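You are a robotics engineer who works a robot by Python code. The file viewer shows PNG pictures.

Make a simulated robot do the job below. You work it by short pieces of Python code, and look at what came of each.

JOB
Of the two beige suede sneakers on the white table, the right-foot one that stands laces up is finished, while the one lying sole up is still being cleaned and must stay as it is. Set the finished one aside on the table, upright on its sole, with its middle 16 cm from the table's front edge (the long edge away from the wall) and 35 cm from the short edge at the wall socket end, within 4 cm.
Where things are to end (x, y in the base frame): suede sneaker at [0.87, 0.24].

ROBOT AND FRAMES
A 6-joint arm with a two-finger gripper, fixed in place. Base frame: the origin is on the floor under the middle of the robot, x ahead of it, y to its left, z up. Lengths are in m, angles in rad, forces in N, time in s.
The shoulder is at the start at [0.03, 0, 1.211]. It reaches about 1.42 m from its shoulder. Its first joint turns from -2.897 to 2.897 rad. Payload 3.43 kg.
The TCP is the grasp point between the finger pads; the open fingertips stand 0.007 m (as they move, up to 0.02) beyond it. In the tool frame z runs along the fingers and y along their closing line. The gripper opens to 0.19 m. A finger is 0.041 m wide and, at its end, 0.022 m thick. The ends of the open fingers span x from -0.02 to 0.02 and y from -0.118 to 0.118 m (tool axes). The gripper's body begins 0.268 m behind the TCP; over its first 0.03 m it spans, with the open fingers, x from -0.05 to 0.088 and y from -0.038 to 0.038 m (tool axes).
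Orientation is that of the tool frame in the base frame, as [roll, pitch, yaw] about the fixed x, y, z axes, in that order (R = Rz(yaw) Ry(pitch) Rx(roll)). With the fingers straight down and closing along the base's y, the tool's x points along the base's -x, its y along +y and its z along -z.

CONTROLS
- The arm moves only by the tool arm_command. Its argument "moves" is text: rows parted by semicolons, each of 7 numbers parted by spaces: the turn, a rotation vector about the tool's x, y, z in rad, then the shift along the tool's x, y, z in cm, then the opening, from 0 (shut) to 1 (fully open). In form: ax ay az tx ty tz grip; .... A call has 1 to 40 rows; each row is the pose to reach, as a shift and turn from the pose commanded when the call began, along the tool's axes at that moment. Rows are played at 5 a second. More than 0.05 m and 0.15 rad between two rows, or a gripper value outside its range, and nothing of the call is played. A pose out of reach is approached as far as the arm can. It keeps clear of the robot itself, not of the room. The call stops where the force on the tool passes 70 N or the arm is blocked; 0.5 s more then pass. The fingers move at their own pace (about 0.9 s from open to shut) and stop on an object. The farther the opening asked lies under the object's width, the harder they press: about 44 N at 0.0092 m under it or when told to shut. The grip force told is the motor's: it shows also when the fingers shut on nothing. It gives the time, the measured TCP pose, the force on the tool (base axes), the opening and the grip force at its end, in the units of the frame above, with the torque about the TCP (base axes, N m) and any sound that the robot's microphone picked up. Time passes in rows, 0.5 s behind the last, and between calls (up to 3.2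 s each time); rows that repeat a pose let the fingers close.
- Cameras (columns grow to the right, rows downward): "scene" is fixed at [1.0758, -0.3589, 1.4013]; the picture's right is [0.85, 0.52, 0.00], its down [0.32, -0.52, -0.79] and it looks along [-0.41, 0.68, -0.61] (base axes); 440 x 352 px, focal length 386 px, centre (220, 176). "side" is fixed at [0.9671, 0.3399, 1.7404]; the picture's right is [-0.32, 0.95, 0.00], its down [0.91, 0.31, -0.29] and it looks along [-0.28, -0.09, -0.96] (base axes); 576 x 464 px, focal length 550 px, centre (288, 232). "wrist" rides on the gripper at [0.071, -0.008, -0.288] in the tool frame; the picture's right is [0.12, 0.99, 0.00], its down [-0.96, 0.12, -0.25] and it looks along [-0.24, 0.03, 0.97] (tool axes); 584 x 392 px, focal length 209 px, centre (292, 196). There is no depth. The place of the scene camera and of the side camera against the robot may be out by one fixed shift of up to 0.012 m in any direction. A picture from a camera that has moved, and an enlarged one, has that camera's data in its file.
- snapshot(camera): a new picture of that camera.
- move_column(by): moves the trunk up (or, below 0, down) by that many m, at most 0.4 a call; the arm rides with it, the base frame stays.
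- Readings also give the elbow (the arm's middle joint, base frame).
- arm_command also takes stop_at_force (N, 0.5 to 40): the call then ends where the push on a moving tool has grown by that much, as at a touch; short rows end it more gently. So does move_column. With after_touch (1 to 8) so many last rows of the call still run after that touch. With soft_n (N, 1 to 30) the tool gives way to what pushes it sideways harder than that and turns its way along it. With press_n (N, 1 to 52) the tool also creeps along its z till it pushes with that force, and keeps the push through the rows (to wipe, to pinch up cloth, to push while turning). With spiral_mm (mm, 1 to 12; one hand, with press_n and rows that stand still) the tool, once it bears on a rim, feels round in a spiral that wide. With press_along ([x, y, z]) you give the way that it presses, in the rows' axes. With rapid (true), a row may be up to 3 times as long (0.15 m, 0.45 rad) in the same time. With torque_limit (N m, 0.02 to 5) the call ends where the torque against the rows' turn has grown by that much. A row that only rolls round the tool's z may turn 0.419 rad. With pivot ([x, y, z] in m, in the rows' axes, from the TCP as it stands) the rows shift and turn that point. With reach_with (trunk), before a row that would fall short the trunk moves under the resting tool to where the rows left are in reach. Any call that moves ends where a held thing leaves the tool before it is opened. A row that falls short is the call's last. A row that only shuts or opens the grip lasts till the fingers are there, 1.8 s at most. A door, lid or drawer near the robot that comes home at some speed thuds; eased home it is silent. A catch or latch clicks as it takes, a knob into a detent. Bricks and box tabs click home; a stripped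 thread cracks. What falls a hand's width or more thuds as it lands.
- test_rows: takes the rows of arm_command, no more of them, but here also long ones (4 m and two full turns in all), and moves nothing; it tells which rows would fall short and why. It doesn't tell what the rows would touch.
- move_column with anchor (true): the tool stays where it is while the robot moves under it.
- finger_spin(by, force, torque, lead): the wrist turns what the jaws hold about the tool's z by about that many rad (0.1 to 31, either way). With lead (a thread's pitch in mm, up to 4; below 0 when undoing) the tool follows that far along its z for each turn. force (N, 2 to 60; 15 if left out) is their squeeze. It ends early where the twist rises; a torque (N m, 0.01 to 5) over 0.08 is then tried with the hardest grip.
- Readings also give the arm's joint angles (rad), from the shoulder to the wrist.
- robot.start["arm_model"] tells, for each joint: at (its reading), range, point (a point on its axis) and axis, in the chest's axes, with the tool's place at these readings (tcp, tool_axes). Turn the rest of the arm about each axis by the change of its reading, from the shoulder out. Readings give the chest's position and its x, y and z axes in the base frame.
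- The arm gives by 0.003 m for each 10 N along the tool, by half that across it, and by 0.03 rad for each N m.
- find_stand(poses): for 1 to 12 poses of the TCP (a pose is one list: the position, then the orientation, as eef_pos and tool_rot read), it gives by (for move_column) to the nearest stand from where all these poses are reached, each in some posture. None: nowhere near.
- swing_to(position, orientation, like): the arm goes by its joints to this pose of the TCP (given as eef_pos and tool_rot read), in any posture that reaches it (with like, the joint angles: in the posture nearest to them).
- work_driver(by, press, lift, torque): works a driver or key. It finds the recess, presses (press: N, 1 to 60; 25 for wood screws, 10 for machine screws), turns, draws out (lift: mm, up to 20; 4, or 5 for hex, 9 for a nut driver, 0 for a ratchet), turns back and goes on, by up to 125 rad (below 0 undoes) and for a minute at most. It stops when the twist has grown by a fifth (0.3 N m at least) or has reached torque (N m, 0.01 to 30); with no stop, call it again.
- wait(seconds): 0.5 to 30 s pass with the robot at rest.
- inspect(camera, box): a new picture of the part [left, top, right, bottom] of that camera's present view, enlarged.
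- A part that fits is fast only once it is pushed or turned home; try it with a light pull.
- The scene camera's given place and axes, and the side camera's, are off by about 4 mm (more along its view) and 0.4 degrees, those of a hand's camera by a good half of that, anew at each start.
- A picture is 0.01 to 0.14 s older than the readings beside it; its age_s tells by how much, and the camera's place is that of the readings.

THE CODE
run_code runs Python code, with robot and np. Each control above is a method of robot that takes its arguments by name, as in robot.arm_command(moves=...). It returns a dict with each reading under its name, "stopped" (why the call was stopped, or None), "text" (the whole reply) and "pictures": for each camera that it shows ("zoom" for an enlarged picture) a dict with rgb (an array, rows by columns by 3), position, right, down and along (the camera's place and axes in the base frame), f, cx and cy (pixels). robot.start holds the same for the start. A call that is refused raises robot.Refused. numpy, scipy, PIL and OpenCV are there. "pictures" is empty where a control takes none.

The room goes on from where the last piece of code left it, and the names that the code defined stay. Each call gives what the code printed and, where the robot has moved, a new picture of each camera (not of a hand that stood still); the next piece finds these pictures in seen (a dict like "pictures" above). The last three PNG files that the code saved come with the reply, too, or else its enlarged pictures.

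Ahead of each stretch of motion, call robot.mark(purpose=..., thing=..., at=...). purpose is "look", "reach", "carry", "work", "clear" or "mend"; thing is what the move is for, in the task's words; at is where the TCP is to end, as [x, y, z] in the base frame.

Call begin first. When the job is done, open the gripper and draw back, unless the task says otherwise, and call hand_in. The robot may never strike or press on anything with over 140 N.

Request:
begin()

```text
The code runs in /workdir/runs/start0.
time_s: 0.0
eef_pos: [0.6011, 0.534, 1.0894]
tool_rot: [3.14, 0.0, -3.14]
force: [-0.6, 0.6, 1.2]
wrist_torque: [-0.01, -0.05, 0.01]
grip_width: 0.1903
grasp_force: 0.1
joint angles: [-0.752, 0.63, 0.0, 1.372, 0.0, 1.14, 0.752]
elbow: [0.3024, 0.2553, 1.6446]
trunk travel left (down, up): [-0.188, 0.252]
chest position: [0.0003, -0.0012, 1.2106]
chest axes: [[1.0, -0.0001, -0.0007], [0.0001, 1.0, -0.0001], [0.0007, 0.0001, 1.0]]
at 0 s; pictures: scene, wrist, side
```

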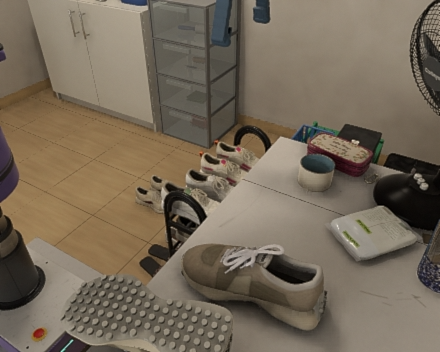

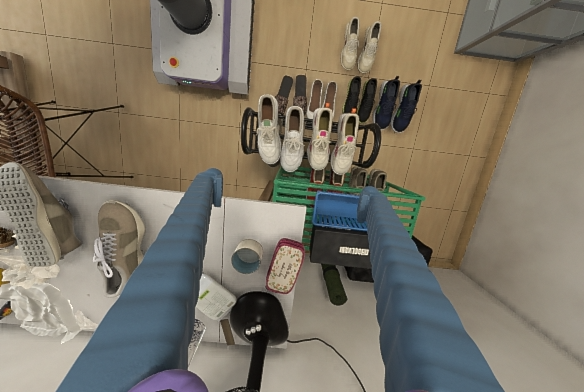

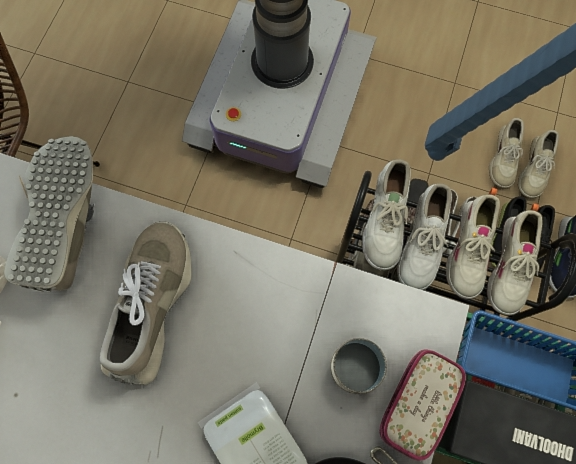

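```python
print({k:v for k,v in robot.start.items() if k not in('pictures',)})
for c,p in robot.start['pictures'].items():
    print(c,{k:v for k,v in p.items() if k!='rgb'})
from PIL import Image
def save(p,name,scale=1):
    im=Image.fromarray(np.asarray(p['rgb']).astype(np.uint8))
    if scale!=1: im=im.resize((int(im.width*scale),int(im.height*scale)),Image.LANCZOS)
    im.save(name)
for c in ['scene','side','wrist']:
    save(robot.start['pictures'][c],c+'.png',2.5)
```

```text
{'stopped': None, 'text': 'time_s: 0.0\neef_pos: [0.6011, 0.534, 1.0894]\ntool_rot: [3.14, 0.0, -3.14]\nforce: [-0.6, 0.6, 1.2]\nwrist_torque: [-0.01, -0.05, 0.01]\ngrip_width: 0.1903\ngrasp_force: 0.1\njoint angles: [-0.752, 0.63, 0.0, 1.372, 0.0, 1.14, 0.752]\nelbow: [0.3024, 0.2553, 1.6446]\ntrunk travel left (down, up): [-0.188, 0.252]\nchest position: [0.0003, -0.0012, 1.2106]\nchest axes: [[1.0, -0.0001, -0.0007], [0.0001, 1.0, -0.0001], [0.0007, 0.0001, 1.0]]', 'time_s': 0.0, 'eef_pos': [0.6011, 0.534, 1.0894], 'tool_rot': [3.14, 0.0, -3.14], 'force': [-0.6, 0.6, 1.2], 'wrist_torque': [-0.01, -0.05, 0.01], 'grip_width': 0.1903, 'grasp_force': 0.1, 'joint angles': [-0.752, 0.63, 0.0, 1.372, 0.0, 1.14, 0.752], 'elbow': [0.3024, 0.2553, 1.6446], 'trunk travel left (down, up)': [-0.188, 0.252], 'chest position': [0.0003, -0.0012, 1.2106], 'chest axes': [[1.0, -0.0001, -0.0007], [0.0001, 1.0, -0.0001], [0.0007, 0.0001, 1.0]], 'arm_model': {'at': [-0.75171, 0.63024, 0.0, 1.37183, 0.0, 1.1397, 0.75171], 'range': [[-2.86234, 2.86234], [-1.46608, 2.05949], [0.0, 0.0], [0.03491, 2.56563], [-2.86234, 2.86234], [-2.00713, 2.00713], [-3.00197, 3.00197]], 'point': [[0.0292, -0.0001, -0.1765], [0.0291, -0.0001, 0.0015], [0.1026, 0.0687, 0.1397], [0.3007, 0.254, 0.4357], [0.4058, 0.3522, 0.4192], [0.6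, 0.5336, 0.2972], [0.6, 0.5336, 0.2272]], 'axis': [[0.0007, 0.0001, -1.0], [-0.6829, 0.7305, -0.0004], [0.0, 0.0, 0.0], [-0.6829, 0.7305, -0.0004], [0.664, 0.6204, -0.4174], [-0.6829, 0.7305, -0.0004], [0.0007, 0.0, -1.0]], 'slides': [False, False, False, False, False, False, False], 'tcp': [0.6003, 0.5337, -0.1178], 'tool_axes': [[-1.0, 0.0, -0.0007], [0.0, 1.0, 0.0], [0.0007, 0.0, -1.0]]}}
scene {'position': array([ 1.0758, -0.3589,  1.4013]), 'right': array([0.8539, 0.5204, 0.    ]), 'down': array([ 0.3165, -0.5193, -0.7938]), 'along': array([-0.4131,  0.6779, -0.6082]), 'f': 385.5, 'cx': 220.0, 'cy': 176.0, 'age_s': 0.022}
wrist {'position': array([0.5307, 0.5255, 1.3767]), 'right': array([-0.1204,  0.9927,  0.0022]), 'down': array([0.9623, 0.1161, 0.2459]), 'along': array([ 0.2439,  0.0318, -0.9693]), 'f': 209.0, 'cx': 292.0, 'cy': 196.0, 'age_s': 0.048}
side {'position': array([0.9671, 0.3399, 1.7404]), 'right': array([-0.3201,  0.9474,  0.    ]), 'down': array([ 0.9055,  0.306 , -0.2941]), 'along': array([-0.2787, -0.0942, -0.9558]), 'f': 550.5, 'cx': 288.0, 'cy': 232.0, 'age_s': 0.031}
at 0 s; pictures: scene.png, side.png, wrist.png
```

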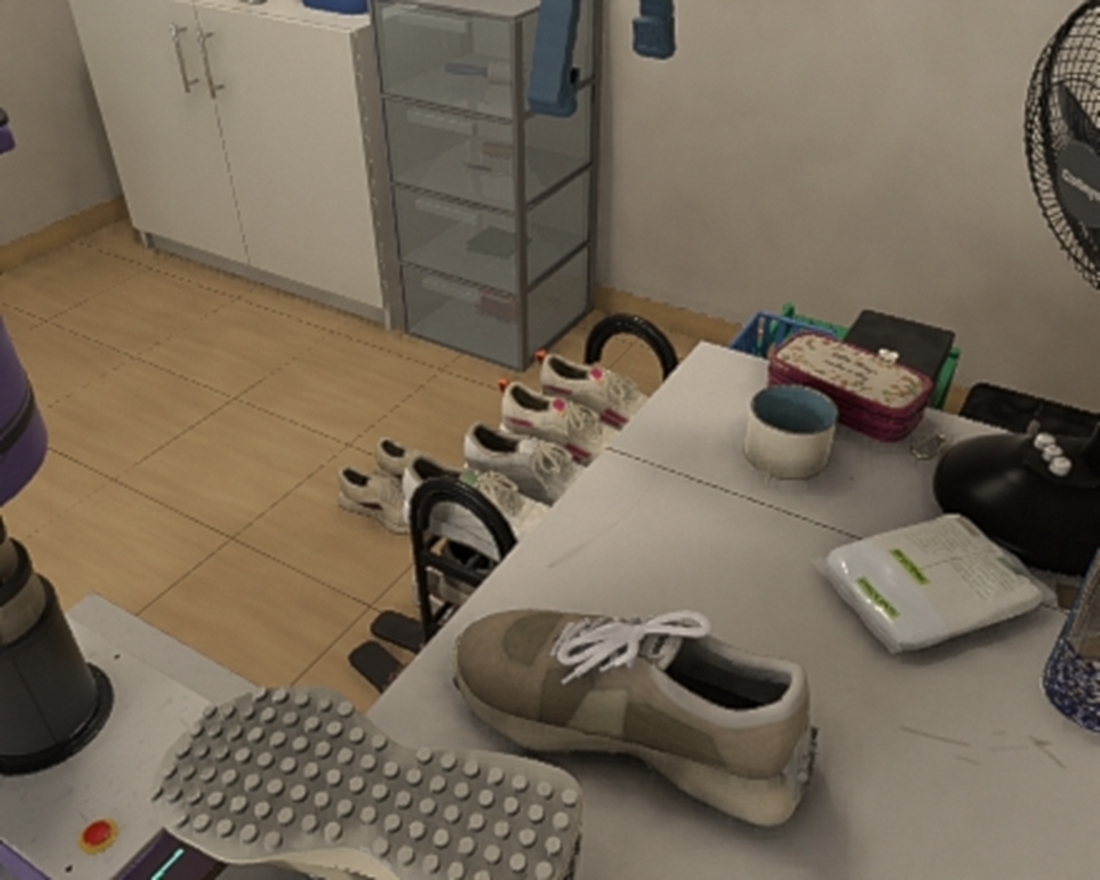

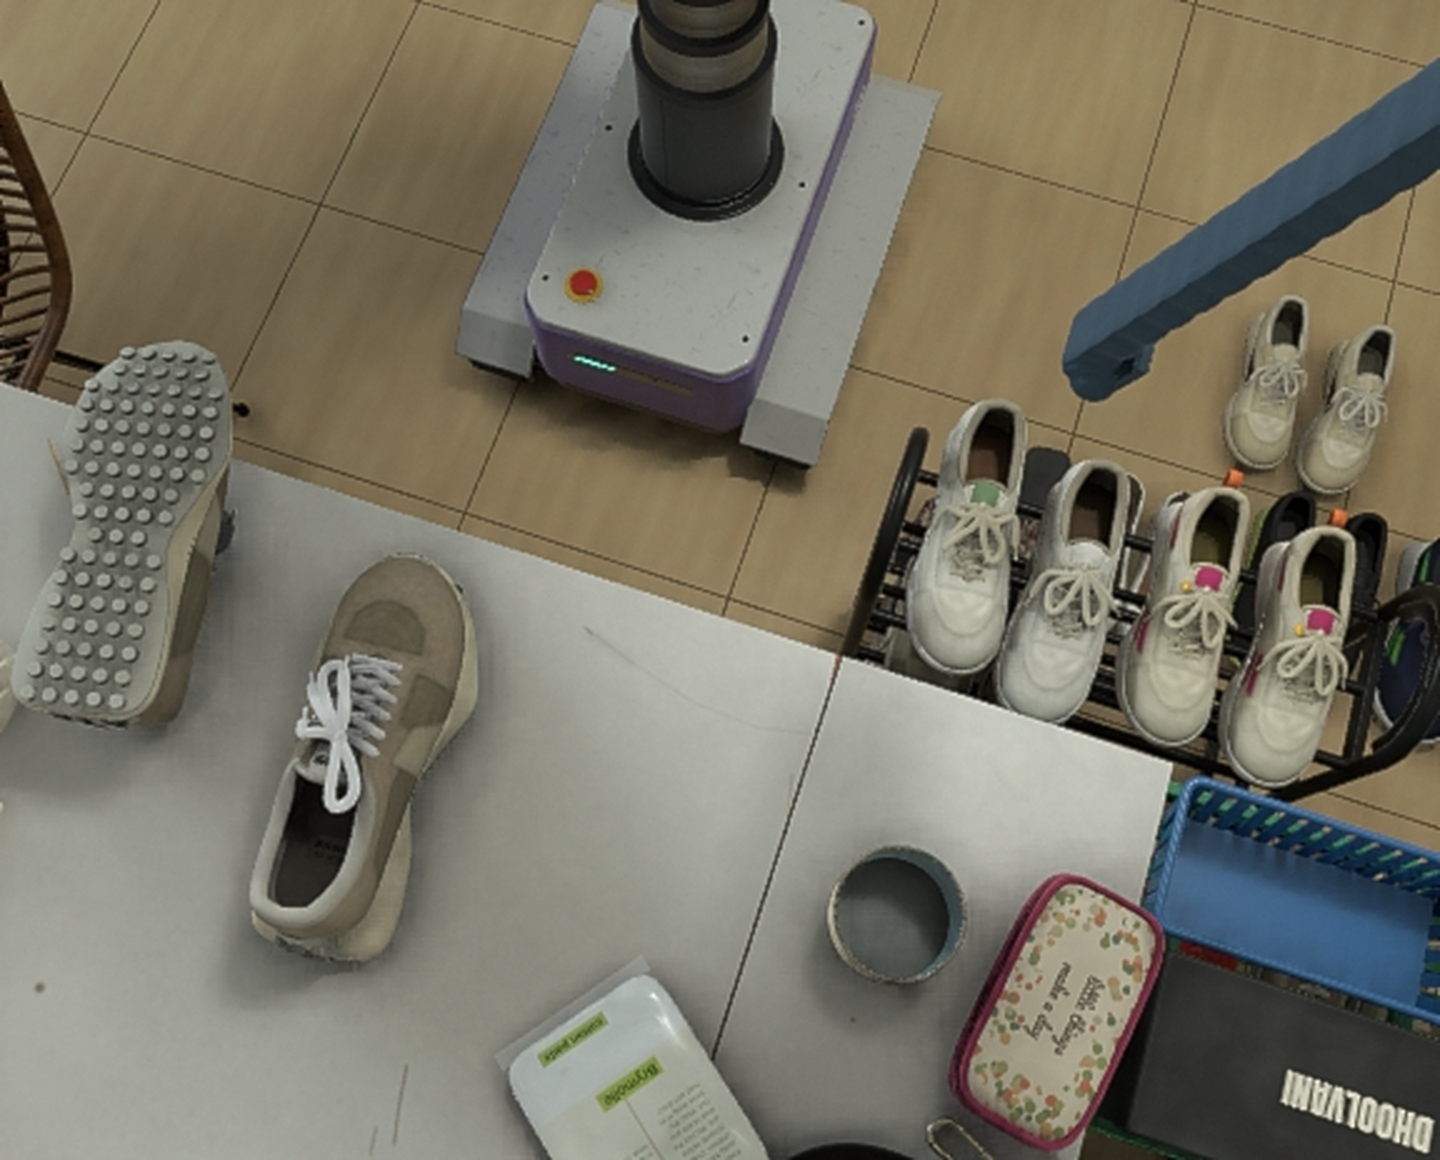

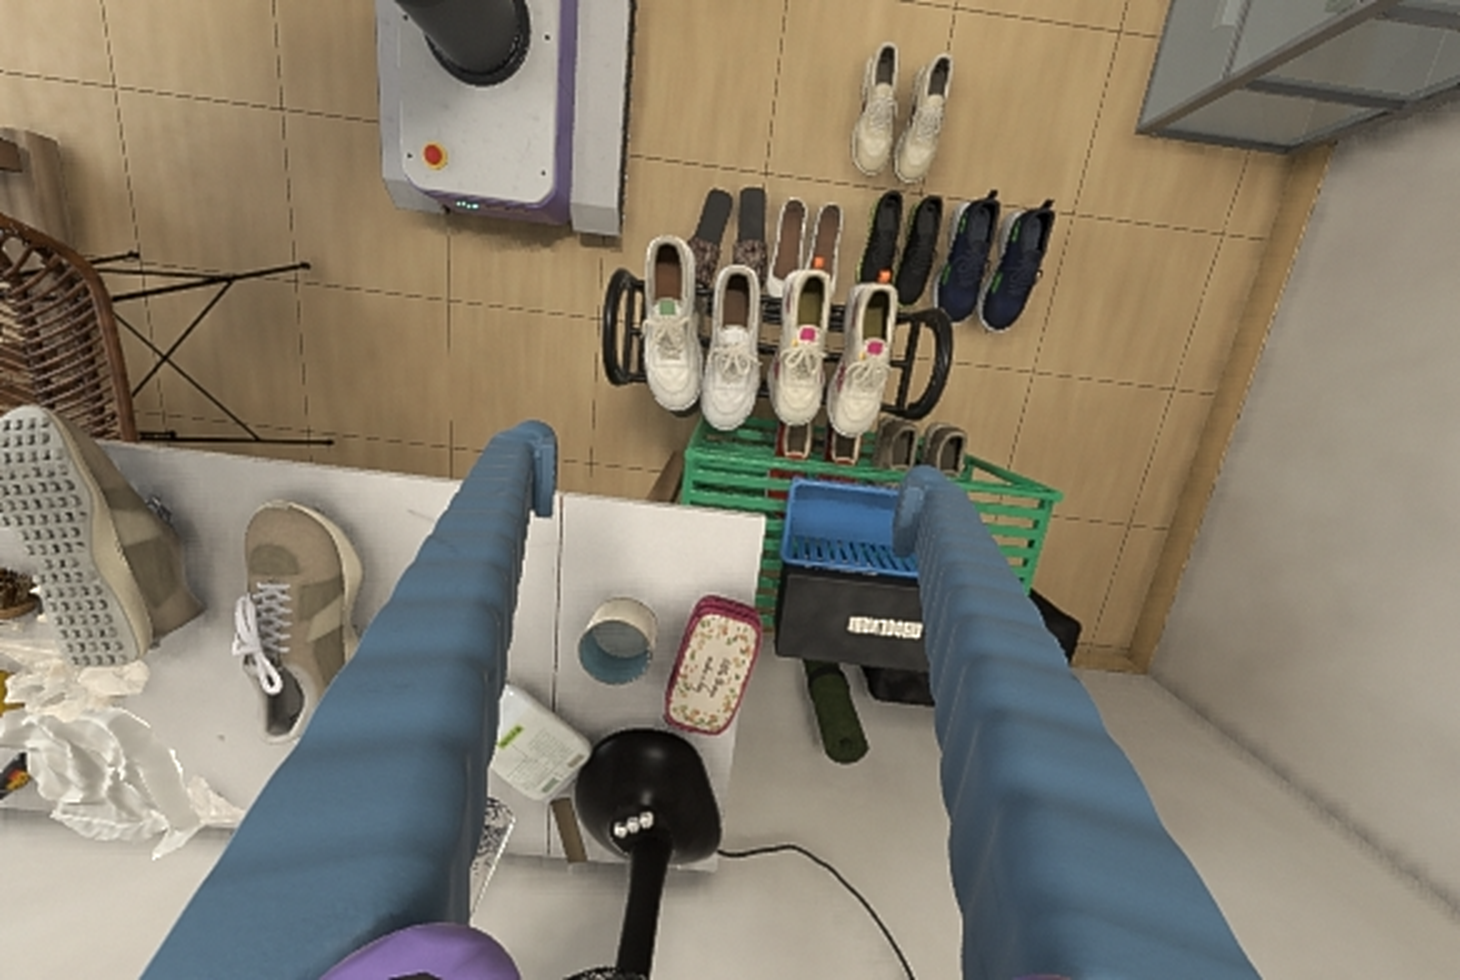

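```python
S=robot.start['pictures']
def ray(p,u,v):
    d=np.array(p['along'])+np.array(p['right'])*(u-p['cx'])/p['f']+np.array(p['down'])*(v-p['cy'])/p['f']
    return np.array(p['position']),d/np.linalg.norm(d)
def tri(*obs):
    A=np.zeros((3,3));b=np.zeros(3);rs=[]
    for p,u,v in obs:
        o,d=ray(p,u,v);M=np.eye(3)-np.outer(d,d);A+=M;b+=M@o;rs.append((o,M))
    x=np.linalg.solve(A,b)
    return x.round(4),[round(float(np.linalg.norm(M@(x-o))),4) for o,M in rs]
def onz(p,u,v,z):
    o,d=ray(p,u,v);return (o+d*(z-o[2])/d[2]).round(4)
def proj(p,X):
    r=np.array(X)-p['position'];z=r@p['along']
    return (p['cx']+p['f']*(r@p['right'])/z,p['cy']+p['f']*(r@p['down'])/z)
print('corner',tri((S['scene'],702/2.5,342/2.5),(S['side'],1171/2.5,764/2.5),(S['wrist'],765/2.5,516/2.5)))
print('seam',tri((S['scene'],608/2.5,447/2.5),(S['side'],839/2.5,656/2.5),(S['wrist'],560/2.5,492/2.5)))
z1=robot.inspect(camera='side',box=[70,205,230,405])['pictures']['zoom']
z2=robot.inspect(camera='scene',box=[170,220,340,345])['pictures']['zoom']
z3=robot.inspect(camera='wrist',box=[70,190,170,305])['pictures']['zoom']
for z in (z1,z2,z3): print({k:(v if k!='rgb' else v.shape) for k,v in z.items()})
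```

```text
corner (array([0.7112, 0.5901, 0.7818]), [0.0033, 0.0036, 0.004])
seam (array([0.7119, 0.3471, 0.7822]), [0.0045, 0.0036, 0.0051])
{'position': array([0.9671, 0.3399, 1.7404]), 'right': array([-0.3201,  0.9474,  0.    ]), 'down': array([ 0.9055,  0.306 , -0.2941]), 'along': array([-0.2787, -0.0942, -0.9558]), 'f': 1277.1, 'cx': 608.2, 'cy': 62.6, 'age_s': 0.031, 'rgb': (464, 576, 3)}
{'position': array([ 1.0758, -0.3589,  1.4013]), 'right': array([0.8539, 0.5204, 0.    ]), 'down': array([ 0.3165, -0.5193, -0.7938]), 'along': array([-0.4131,  0.6779, -0.6082]), 'f': 997.9, 'cx': 129.4, 'cy': -99.6, 'age_s': 0.022, 'rgb': (352, 440, 3)}
{'position': array([0.5307, 0.5255, 1.3767]), 'right': array([-0.1204,  0.9927,  0.0022]), 'down': array([0.9623, 0.1161, 0.2459]), 'along': array([ 0.2439,  0.0318, -0.9693]), 'f': 712.4, 'cx': 878.3, 'cy': 20.5, 'age_s': 0.048, 'rgb': (392, 584, 3)}
at 0 s; pictures: 002_zoom.png, 003_zoom.png, 004_zoom.png
```

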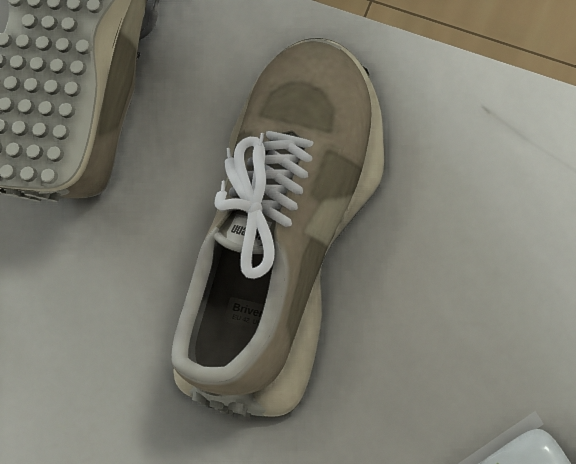

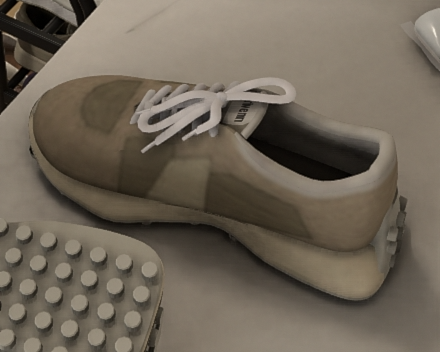

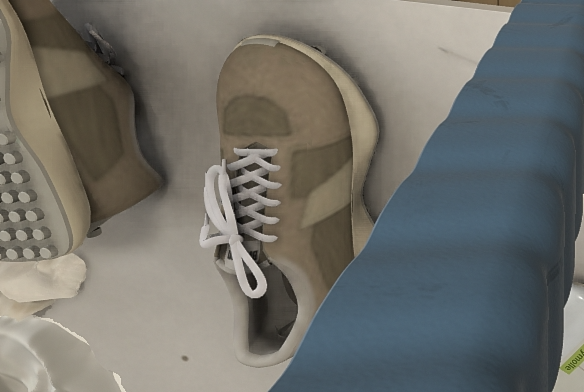

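```python
print('knot',tri((z1,255,207),(z2,219,98),(z3,235,240)))
print('loop end',tri((z1,255,277),(z2,294,93),(z3,256,296)))
print('heel top',tri((z1,205,376),(z2,386,160),(z3,262,362)))
print('toe',tri((z1,318,40),(z2,32,110),(z3,262,38)))
print('toe patch',tri((z1,298,108),(z2,105,103),(z3,255,118)))
for z in (0.78,0.80,0.82):
    print(z,[onz(z1,u,v,z)[:2].tolist() for u,v in [(384,170),(325,262),(318,340),(290,412),(240,414),(368,72)]])
    print('  ',[onz(z2,u,v,z)[:2].tolist() for u,v in [(35,160),(115,222),(215,232),(300,282),(360,300),(385,275)]])
# orthographic top view on several planes
import cv2
def ortho(p,z,x0=0.65,x1=1.25,y0=-0.35,y1=0.65,res=0.001):
    xs=np.arange(x0,x1,res);ys=np.arange(y0,y1,res)
    Y,X=np.meshgrid(ys,xs)
    P=np.stack([X,Y,np.full_like(X,z)],-1)-p['position']
    d=P@p['along']
    u=p['cx']+p['f']*(P@p['right'])/d-0.5;v=p['cy']+p['f']*(P@p['down'])/d-0.5
    im=cv2.remap(np.asarray(p['rgb']).astype(np.uint8),u.astype(np.float32),v.astype(np.float32),cv2.INTER_CUBIC)
    im=np.ascontiguousarray(im)
    for x in np.arange(np.ceil(x0*10)/10,x1,0.1):
        r=int(round((x-x0)/res));cv2.line(im,(0,r),(im.shape[1],r),(255,0,0),1);cv2.putText(im,'%.1f'%x,(2,r-2),0,0.4,(255,255,0))
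    for y in np.arange(np.ceil(y0*10)/10,y1,0.1):
        c=int(round((y-y0)/res));cv2.line(im,(c,0),(c,im.shape[0]),(255,0,0),1);cv2.putText(im,'%.1f'%y,(c+2,12),0,0.4,(255,255,0))
    return im
Image.fromarray(ortho(S['side'],0.782)).save('o1.png')
Image.fromarray(ortho(S['scene'],0.782)).save('o2.png')
Image.fromarray(ortho(S['wrist'],0.782)).save('o3.png')
```

```text
knot (array([0.8907, 0.0631, 0.8807]), [0.0026, 0.0011, 0.0026])
loop end (array([0.9339, 0.0843, 0.8901]), [0.0023, 0.0018, 0.0022])
heel top (array([1.0043, 0.0742, 0.8786]), [0.001, 0.0008, 0.001])
toe (array([0.7493, 0.0356, 0.809 ]), [0.004, 0.002, 0.0041])
toe patch (array([0.8077, 0.0498, 0.8378]), [0.0032, 0.0025, 0.0029])
0.78 [[0.8237, 0.1099], [0.9035, 0.094], [0.9584, 0.111], [1.0123, 0.1114], [1.0252, 0.0776], [0.7547, 0.0691]]
   [[0.762, 0.0175], [0.8432, 0.0028], [0.9086, 0.033], [0.9763, 0.0283], [1.0161, 0.0371], [1.024, 0.0636]]
0.8 [[0.8267, 0.1147], [0.9048, 0.0991], [0.9585, 0.1158], [1.0114, 0.1162], [1.024, 0.0831], [0.7592, 0.0747]]
   [[0.7721, 0.0054], [0.8507, -0.0088], [0.914, 0.0204], [0.9795, 0.0159], [1.018, 0.0243], [1.0257, 0.05]]
0.82 [[0.8297, 0.1195], [0.9061, 0.1042], [0.9587, 0.1205], [1.0104, 0.1209], [1.0228, 0.0885], [0.7636, 0.0804]]
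   [[0.7822, -0.0067], [0.8582, -0.0205], [0.9194, 0.0077], [0.9827, 0.0034], [1.0199, 0.0116], [1.0273, 0.0364]]
at 0 s; pictures: o1.png, o2.png, o3.png
```

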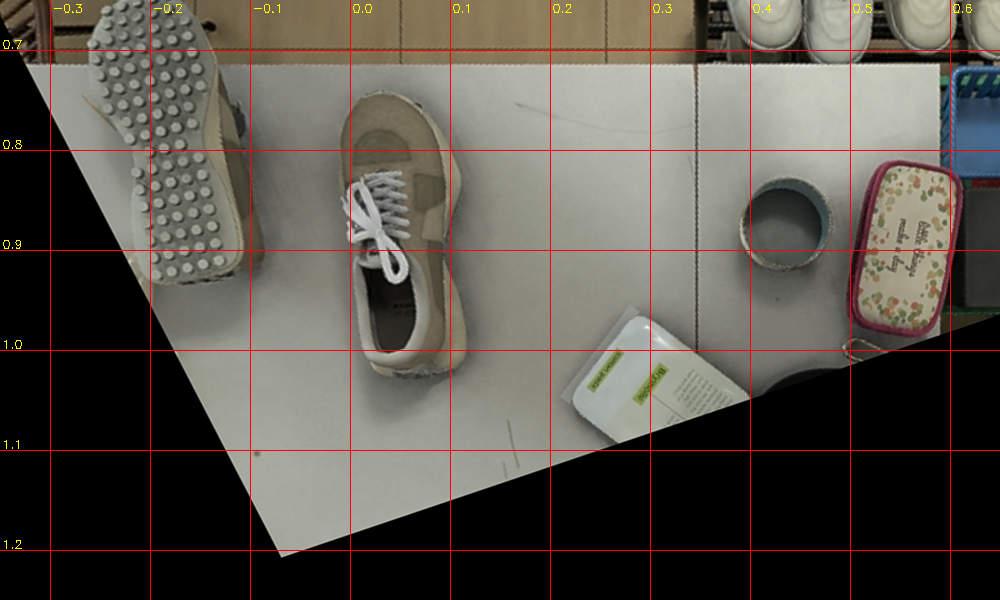

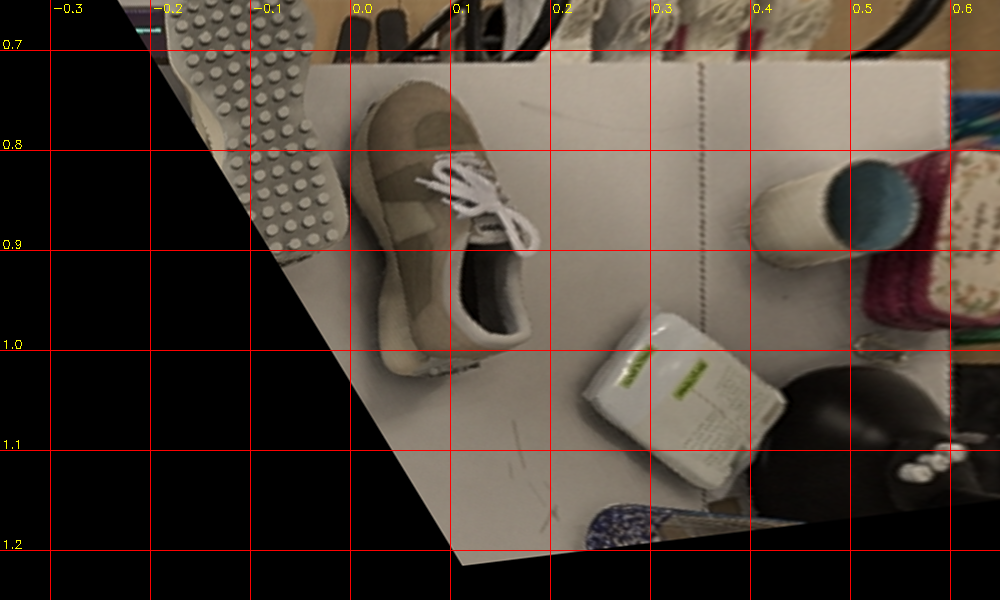

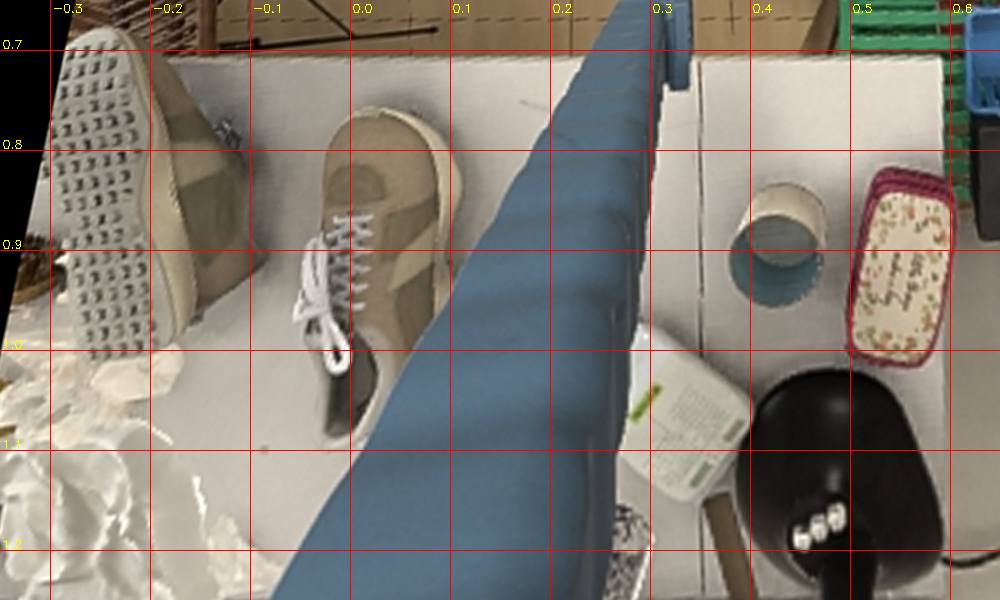

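```python
from scipy.spatial.transform import Rotation as Rot
def Rdown(yaw): return Rot.from_euler('z',yaw).as_matrix()@np.diag([-1.,1,-1])
cmd={'p':np.array(robot.start['eef_pos'],float),'yaw':0.0,'g':1.0}
def rows_from(poses):
    R0=Rdown(cmd['yaw']);out=[]
    for p,yaw,g in poses:
        rv=Rot.from_matrix(R0.T@Rdown(yaw)).as_rotvec();t=R0.T@(np.array(p)-cmd['p'])*100
        out.append(' '.join('%.4f'%v for v in [*rv,*t,g]))
    return '; '.join(out)
def play(poses,**kw):
    r=robot.arm_command(moves=rows_from(poses),**kw)
    p,yaw,g=poses[-1];cmd.update(p=np.array(p,float),yaw=yaw,g=g)
    print(r['text']);print('stopped:',r['stopped']);return r
def ease(s): return 0.5-0.5*np.cos(np.pi*s)
def bez(ctrl,n):
    ctrl=np.array(ctrl,float);ts=np.linspace(0,1,400)
    from math import comb
    k=len(ctrl)-1
    P=sum(comb(k,i)*((1-ts)**(k-i)*ts**i)[:,None]*ctrl[i] for i in range(k+1))
    L=np.r_[0,np.cumsum(np.linalg.norm(np.diff(P,axis=0),axis=1))]
    ss=ease(np.arange(1,n+1)/n)
    return [np.array([np.interp(s*L[-1],L,P[:,j]) for j in range(3)]) for s in ss],ss
hover=np.array([0.90,0.062,0.955])
pts,ss=bez([cmd['p'],[0.89,0.075,1.08],hover],21)
poses=[(p,0.10*s,1-(1-0.72)*s) for p,s in zip(pts,ss)]
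print(max(np.linalg.norm(np.diff(np.array([cmd['p']]+pts),axis=0),axis=1)))
print(robot.test_rows(moves=rows_from(poses+[([0.9,0.062,0.81],0.1,0.72),([0.88,0.22,0.86],-0.34,0.72),([0.88,0.22,0.81],-0.34,0.72)]))['text'])
robot.mark(purpose='reach',thing='finished suede sneaker',at=[0.90,0.062,0.815])
r=play(poses)
```

```text
0.0447845546574462
every row is in reach
time_s: 5.5
eef_pos: [0.899, 0.0624, 0.9593]
tool_rot: [-3.142, -0.001, -3.046]
force: [0.5, 0.2, 0.7]
wrist_torque: [-0.01, 0.01, 0.01]
grip_width: 0.1379
grasp_force: 0.0
joint angles: [-0.072, 0.885, 0.0, 1.173, 0.0, 1.084, -0.024]
elbow: [0.5013, 0.0366, 1.5353]
joints allow a turn about the tool's z of: [2.967, -2.967]
trunk travel left (down, up): [-0.188, 0.252]
chest position: [0.0008, -0.0013, 1.2106]
chest axes: [[1.0, 0.0, -0.0012], [0.0, 1.0, 0.0], [0.0012, 0.0, 1.0]]
stopped: None
at 5 s; pictures: scene, wrist, side
```

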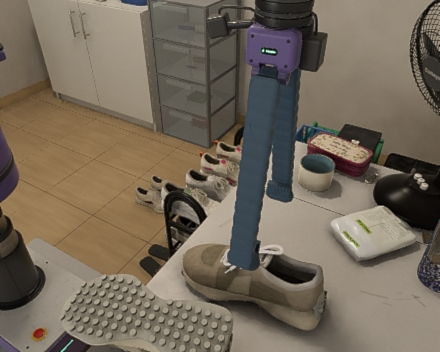

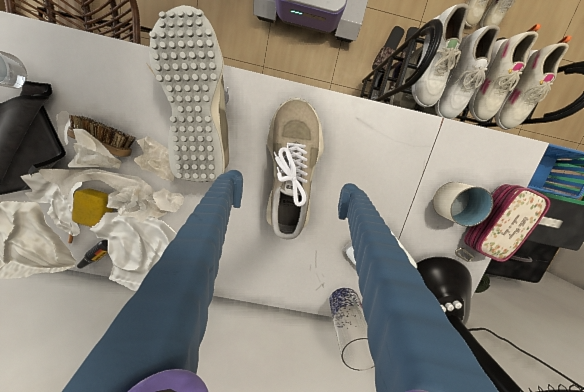

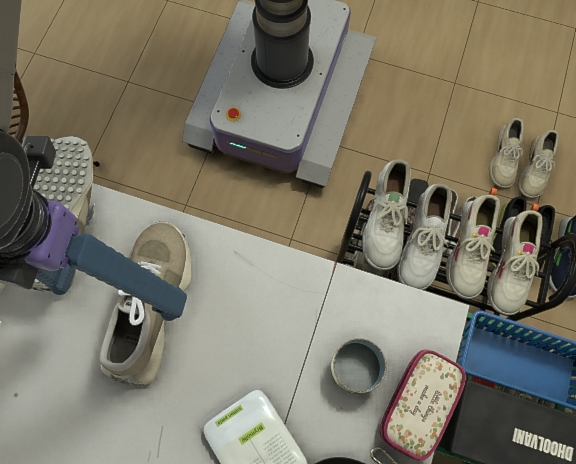

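```python
w1=robot.inspect(camera='wrist',box=[215,85,375,255])['pictures']['zoom']
Image.fromarray(ortho(w1,0.805,0.68,1.08,-0.12,0.24,0.0004)).save('o1.png')
s1=robot.inspect(camera='side',box=[170,350,330,464])['pictures']['zoom']
c1=robot.inspect(camera='scene',box=[315,185,435,280])['pictures']['zoom']
save(s1,'s1.png',1.5);save(c1,'c1.png',2)
```

```text
at 5 s; pictures: o1.png, s1.png, c1.png
```

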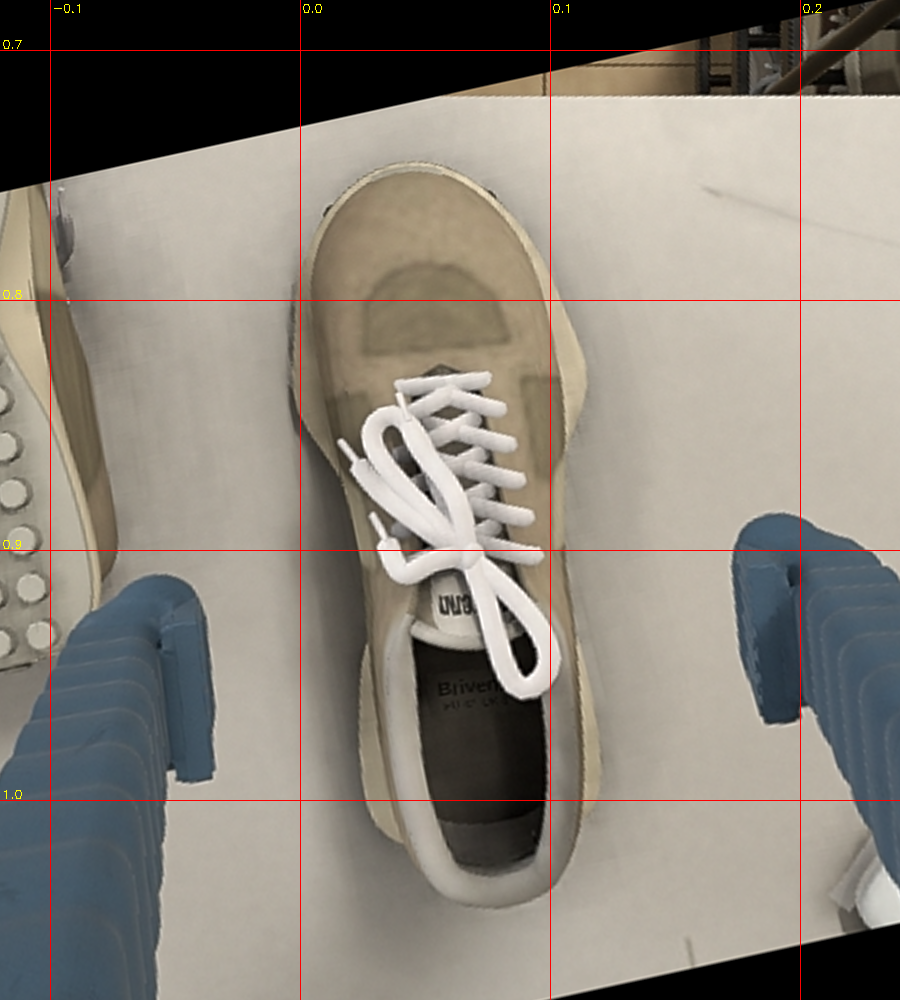

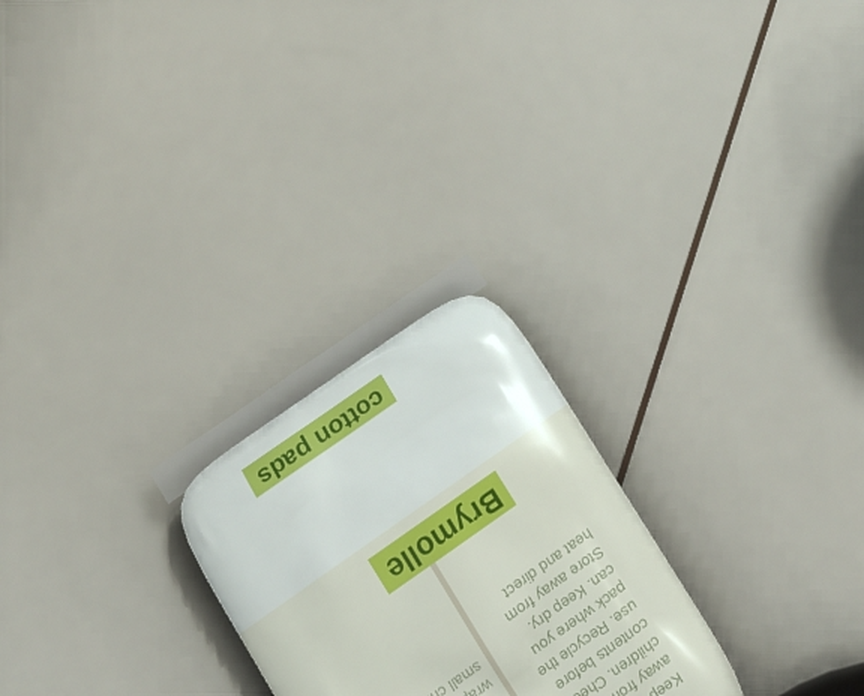

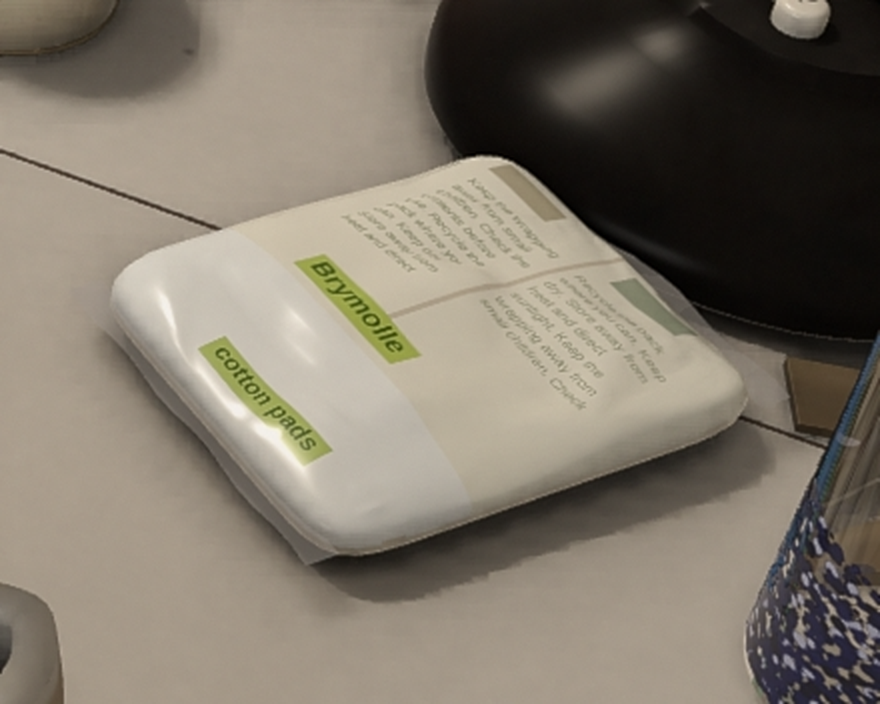

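```python
G=np.array([0.902,0.064,0.812])
pts,ss=bez([cmd['p'],G],8)
poses=[(p,0.10+0.01*s,0.72-0.06*s) for p,s in zip(pts,ss)]+[(G,0.11,0.5),(G,0.11,0.3),(G,0.11,0.3)]
r=play(poses)
```

```text
time_s: 8.6
eef_pos: [0.9021, 0.0633, 0.8135]
tool_rot: [-3.139, 0.0, -3.032]
force: [-2.2, -2.0, 6.3]
mean force: [-0.49, 0.2, 0.08]
wrist_torque: [0.22, -0.03, -0.28]
grip_width: 0.0862
grasp_force: 44.1
joint angles: [-0.073, 1.028, 0.0, 1.225, -0.002, 0.887, -0.031]
elbow: [0.5383, 0.0369, 1.4691]
joints allow a turn about the tool's z of: [2.967, -2.967]
trunk travel left (down, up): [-0.188, 0.252]
chest position: [0.0008, -0.0013, 1.2106]
chest axes: [[1.0, 0.0, -0.0012], [0.0, 1.0, 0.0], [0.0012, 0.0, 1.0]]
stopped: None
at 9 s; pictures: scene, wrist, side
```

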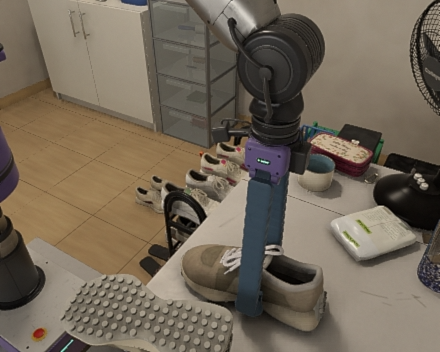

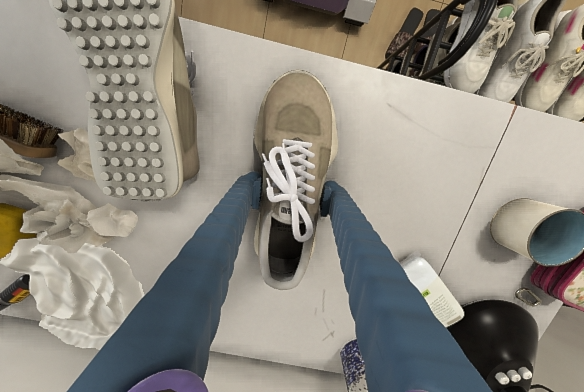

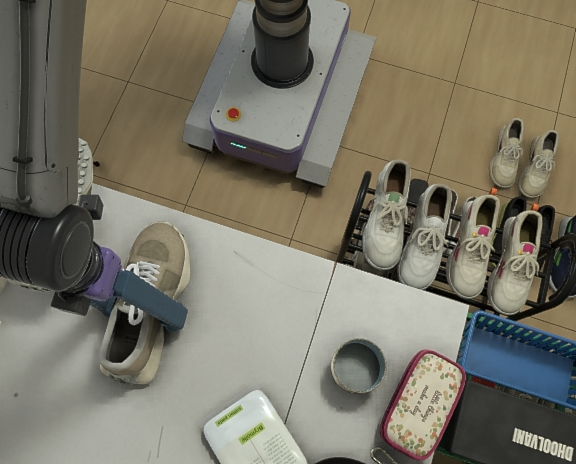

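```python
w2=robot.inspect(camera='wrist',box=[200,55,390,300])['pictures']['zoom']
flap=[onz(s1,u/1.5,v/1.5,0.795)[:2] for u,v in [(152,478),(470,262)]];print(flap)
outl=np.array([(0.745,0.045),(0.757,0.078),(0.79,0.098),(0.83,0.115),(0.87,0.105),(0.91,0.107),(0.96,0.118),(1.0,0.121),(1.016,0.114),(1.027,0.095),(1.028,0.06),(1.02,0.034),(1.0,0.024),(0.95,0.022),(0.9,0.022),(0.84,-0.004),(0.79,0.0),(0.76,0.012)])
mid=np.array([0.886,0.060])
def R2(a): return np.array([[np.cos(a),-np.sin(a)],[np.sin(a),np.cos(a)]])
e=flap[1]-flap[0];n=np.array([e[1],-e[0]]);n/=np.linalg.norm(n);print(n)
for tgt in [(0.87,0.24),(0.865,0.235),(0.863,0.231),(0.86,0.228)]:
    for d in (-20,-26,-35,-45):
        O=(outl-mid)@R2(np.radians(d)).T+tgt
        print(tgt,d,'gap %.3f'%((flap[0]-O)@n).min(),'toe x %.3f'%O[:,0].min(),'maxy %.3f'%O[:,1].max())
```

```text
[array([1.0464, 0.2128]), array([0.9568, 0.2823])]
[0.61290219 0.79015879]
(0.87, 0.24) -20 gap -0.006 toe x 0.732 maxy 0.311
(0.87, 0.24) -26 gap 0.004 toe x 0.736 maxy 0.316
(0.87, 0.24) -35 gap 0.020 toe x 0.739 maxy 0.329
(0.87, 0.24) -45 gap 0.025 toe x 0.747 maxy 0.344
(0.865, 0.235) -20 gap 0.001 toe x 0.727 maxy 0.306
(0.865, 0.235) -26 gap 0.011 toe x 0.731 maxy 0.311
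(0.865, 0.235) -35 gap 0.027 toe x 0.734 maxy 0.324
(0.865, 0.235) -45 gap 0.032 toe x 0.742 maxy 0.339
(0.863, 0.231) -20 gap 0.005 toe x 0.725 maxy 0.302
(0.863, 0.231) -26 gap 0.015 toe x 0.729 maxy 0.307
(0.863, 0.231) -35 gap 0.032 toe x 0.732 maxy 0.320
(0.863, 0.231) -45 gap 0.036 toe x 0.740 maxy 0.335
(0.86, 0.228) -20 gap 0.009 toe x 0.722 maxy 0.299
(0.86, 0.228) -26 gap 0.019 toe x 0.726 maxy 0.304
(0.86, 0.228) -35 gap 0.036 toe x 0.729 maxy 0.317
(0.86, 0.228) -45 gap 0.041 toe x 0.737 maxy 0.332
at 9 s; pictures: 013_zoom.png
```

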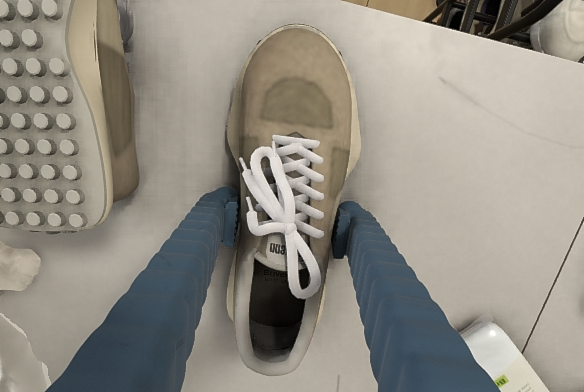

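```python
d=np.radians(-26);tgt=np.array([0.864,0.232])
Pxy=tgt+R2(d)@(G[:2]-mid);P=np.r_[Pxy,G[2]];print(P)
pts,ss=bez([G,G+[0,0,0.085],P+[0,0,0.09],P+[0,0,0.014]],15)
def sm(s): 
    s=np.clip((s-0.1)/0.75,0,1);return s*0.5+0.5*ease(s)
poses=[(p,0.11+d*sm(s),0.3) for p,s in zip(pts,ss)]
robot.mark(purpose='carry',thing='finished suede sneaker',at=P.tolist())
r=play(poses)
```

```text
[0.88013419 0.22858124 0.812     ]
time_s: 11.9
eef_pos: [0.8789, 0.2271, 0.8256]
tool_rot: [3.14, -0.001, 2.799]
force: [-0.2, 0.2, -2.2]
wrist_torque: [0.02, 0.0, -0.03]
grip_width: 0.0862
grasp_force: 44.1
joint angles: [-0.262, 1.019, 0.0, 1.208, 0.002, 0.909, 0.604]
elbow: [0.5213, 0.1298, 1.4721]
joints allow a turn about the tool's z of: [2.269, -3.491]
trunk travel left (down, up): [-0.188, 0.252]
chest position: [0.0014, 0.0007, 1.2107]
chest axes: [[1.0, 0.0, -0.0014], [0.0, 1.0, -0.0001], [0.0014, 0.0001, 1.0]]
stopped: None
at 12 s; pictures: scene, wrist, side
```

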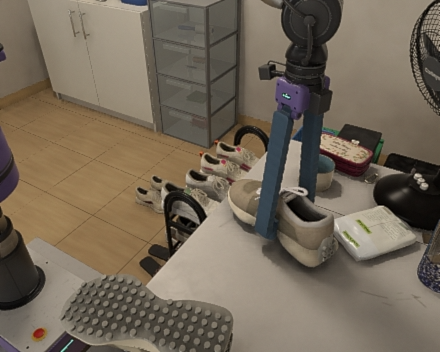

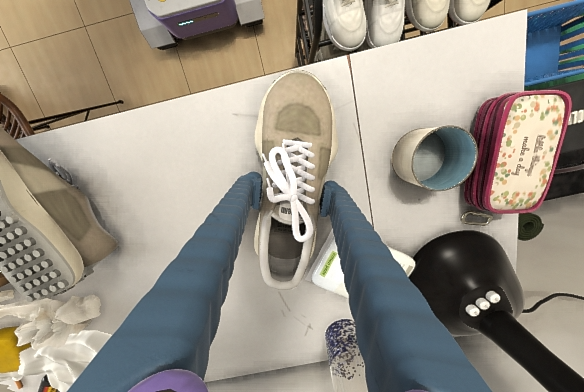

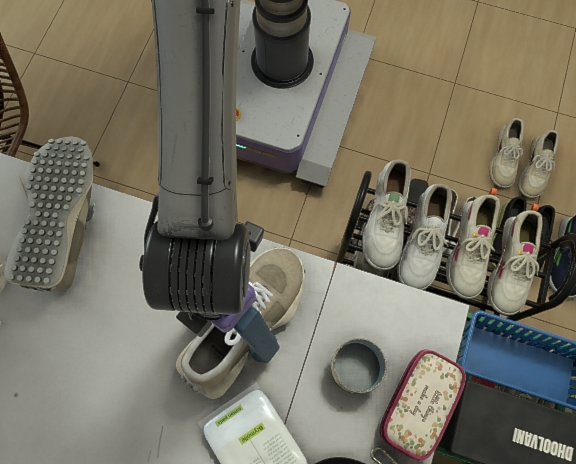

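```python
y=cmd['yaw']
poses=[(P+[0,0,dz],y,0.3) for dz in (0.009,0.005,0.002,0.0,-0.002,-0.004)]
r=play(poses,stop_at_force=4)
```

```text
time_s: 13.8
eef_pos: [0.8802, 0.2272, 0.8137]
tool_rot: [3.14, -0.001, 2.799]
force: [-0.3, -0.3, -2.0]
wrist_torque: [-0.02, -0.01, 0.0]
grip_width: 0.0862
grasp_force: 43.6
joint angles: [-0.262, 1.037, 0.0, 1.206, 0.0, 0.897, 0.604]
elbow: [0.5266, 0.1311, 1.4649]
joints allow a turn about the tool's z of: [2.269, -3.491]
trunk travel left (down, up): [-0.188, 0.252]
chest position: [0.0013, 0.0008, 1.2107]
chest axes: [[1.0, 0.0, -0.0013], [0.0, 1.0, -0.0002], [0.0013, 0.0002, 1.0]]
stopped in row 6: the force on the tool changed by as much as was asked; the commanded pose now lies on the row's line, as far along as the tool got
stopped: stopped in row 6: the force on the tool changed by as much as was asked; the commanded pose now lies on the row's line, as far along as the tool got
at 14 s; pictures: scene, wrist, side
```

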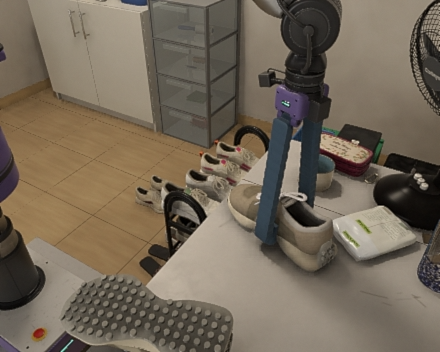

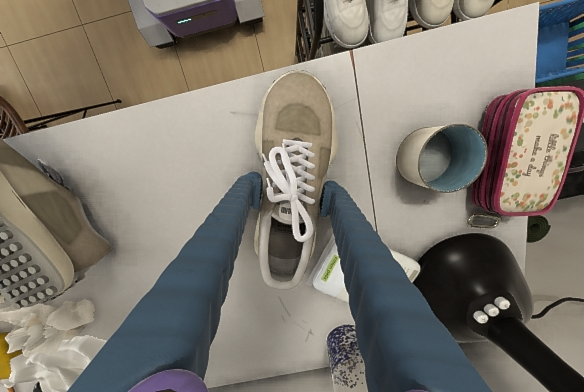

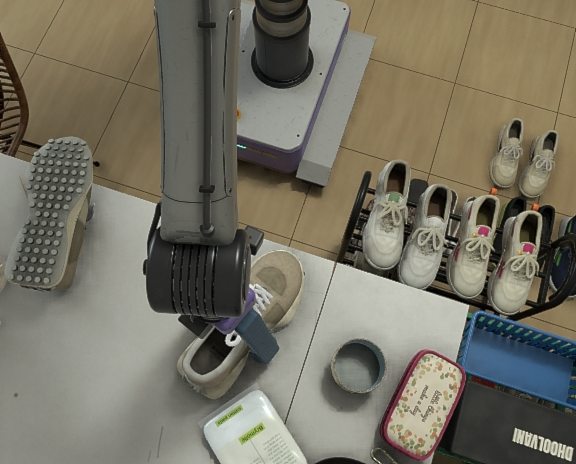

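```python
cmd['p']=P.copy()
end=np.array([0.80,0.16,1.04])
pts,ss=bez([P,P+[0,0,0.14],P+[0,0,0.21],end],12)
poses=[(P,y,0.55),(P,y,0.68)]+[(p,y,0.68+0.32*np.clip((s-0.35)/0.65,0,1)) for p,s in zip(pts,ss)]
robot.mark(purpose='clear',thing='finished suede sneaker',at=end.tolist())
r=play(poses)
sd=robot.snapshot(camera='side')['pictures']['side'];sc=robot.snapshot(camera='scene')['pictures']['scene']
Image.fromarray(ortho(sd,0.782)).save('o1.png')
Image.fromarray(ortho(sc,0.782)).save('o2.png')
```

```text
time_s: 17.5
eef_pos: [0.7999, 0.1586, 1.0407]
tool_rot: [3.141, 0.004, 2.799]
force: [0.0, 0.4, 0.4]
wrist_torque: [0.0, 0.0, -0.01]
grip_width: 0.1885
grasp_force: 0.0
joint angles: [-0.206, 0.667, 0.0, 1.421, -0.002, 1.051, 0.55]
elbow: [0.4096, 0.0791, 1.6308]
joints allow a turn about the tool's z of: [2.443, -3.491]
trunk travel left (down, up): [-0.188, 0.252]
chest position: [0.0009, 0.0007, 1.2107]
chest axes: [[1.0, 0.0, -0.0009], [0.0, 1.0, -0.0001], [0.0009, 0.0001, 1.0]]
stopped: None
at 18 s; pictures: scene, wrist, side, o1.png, o2.png
```

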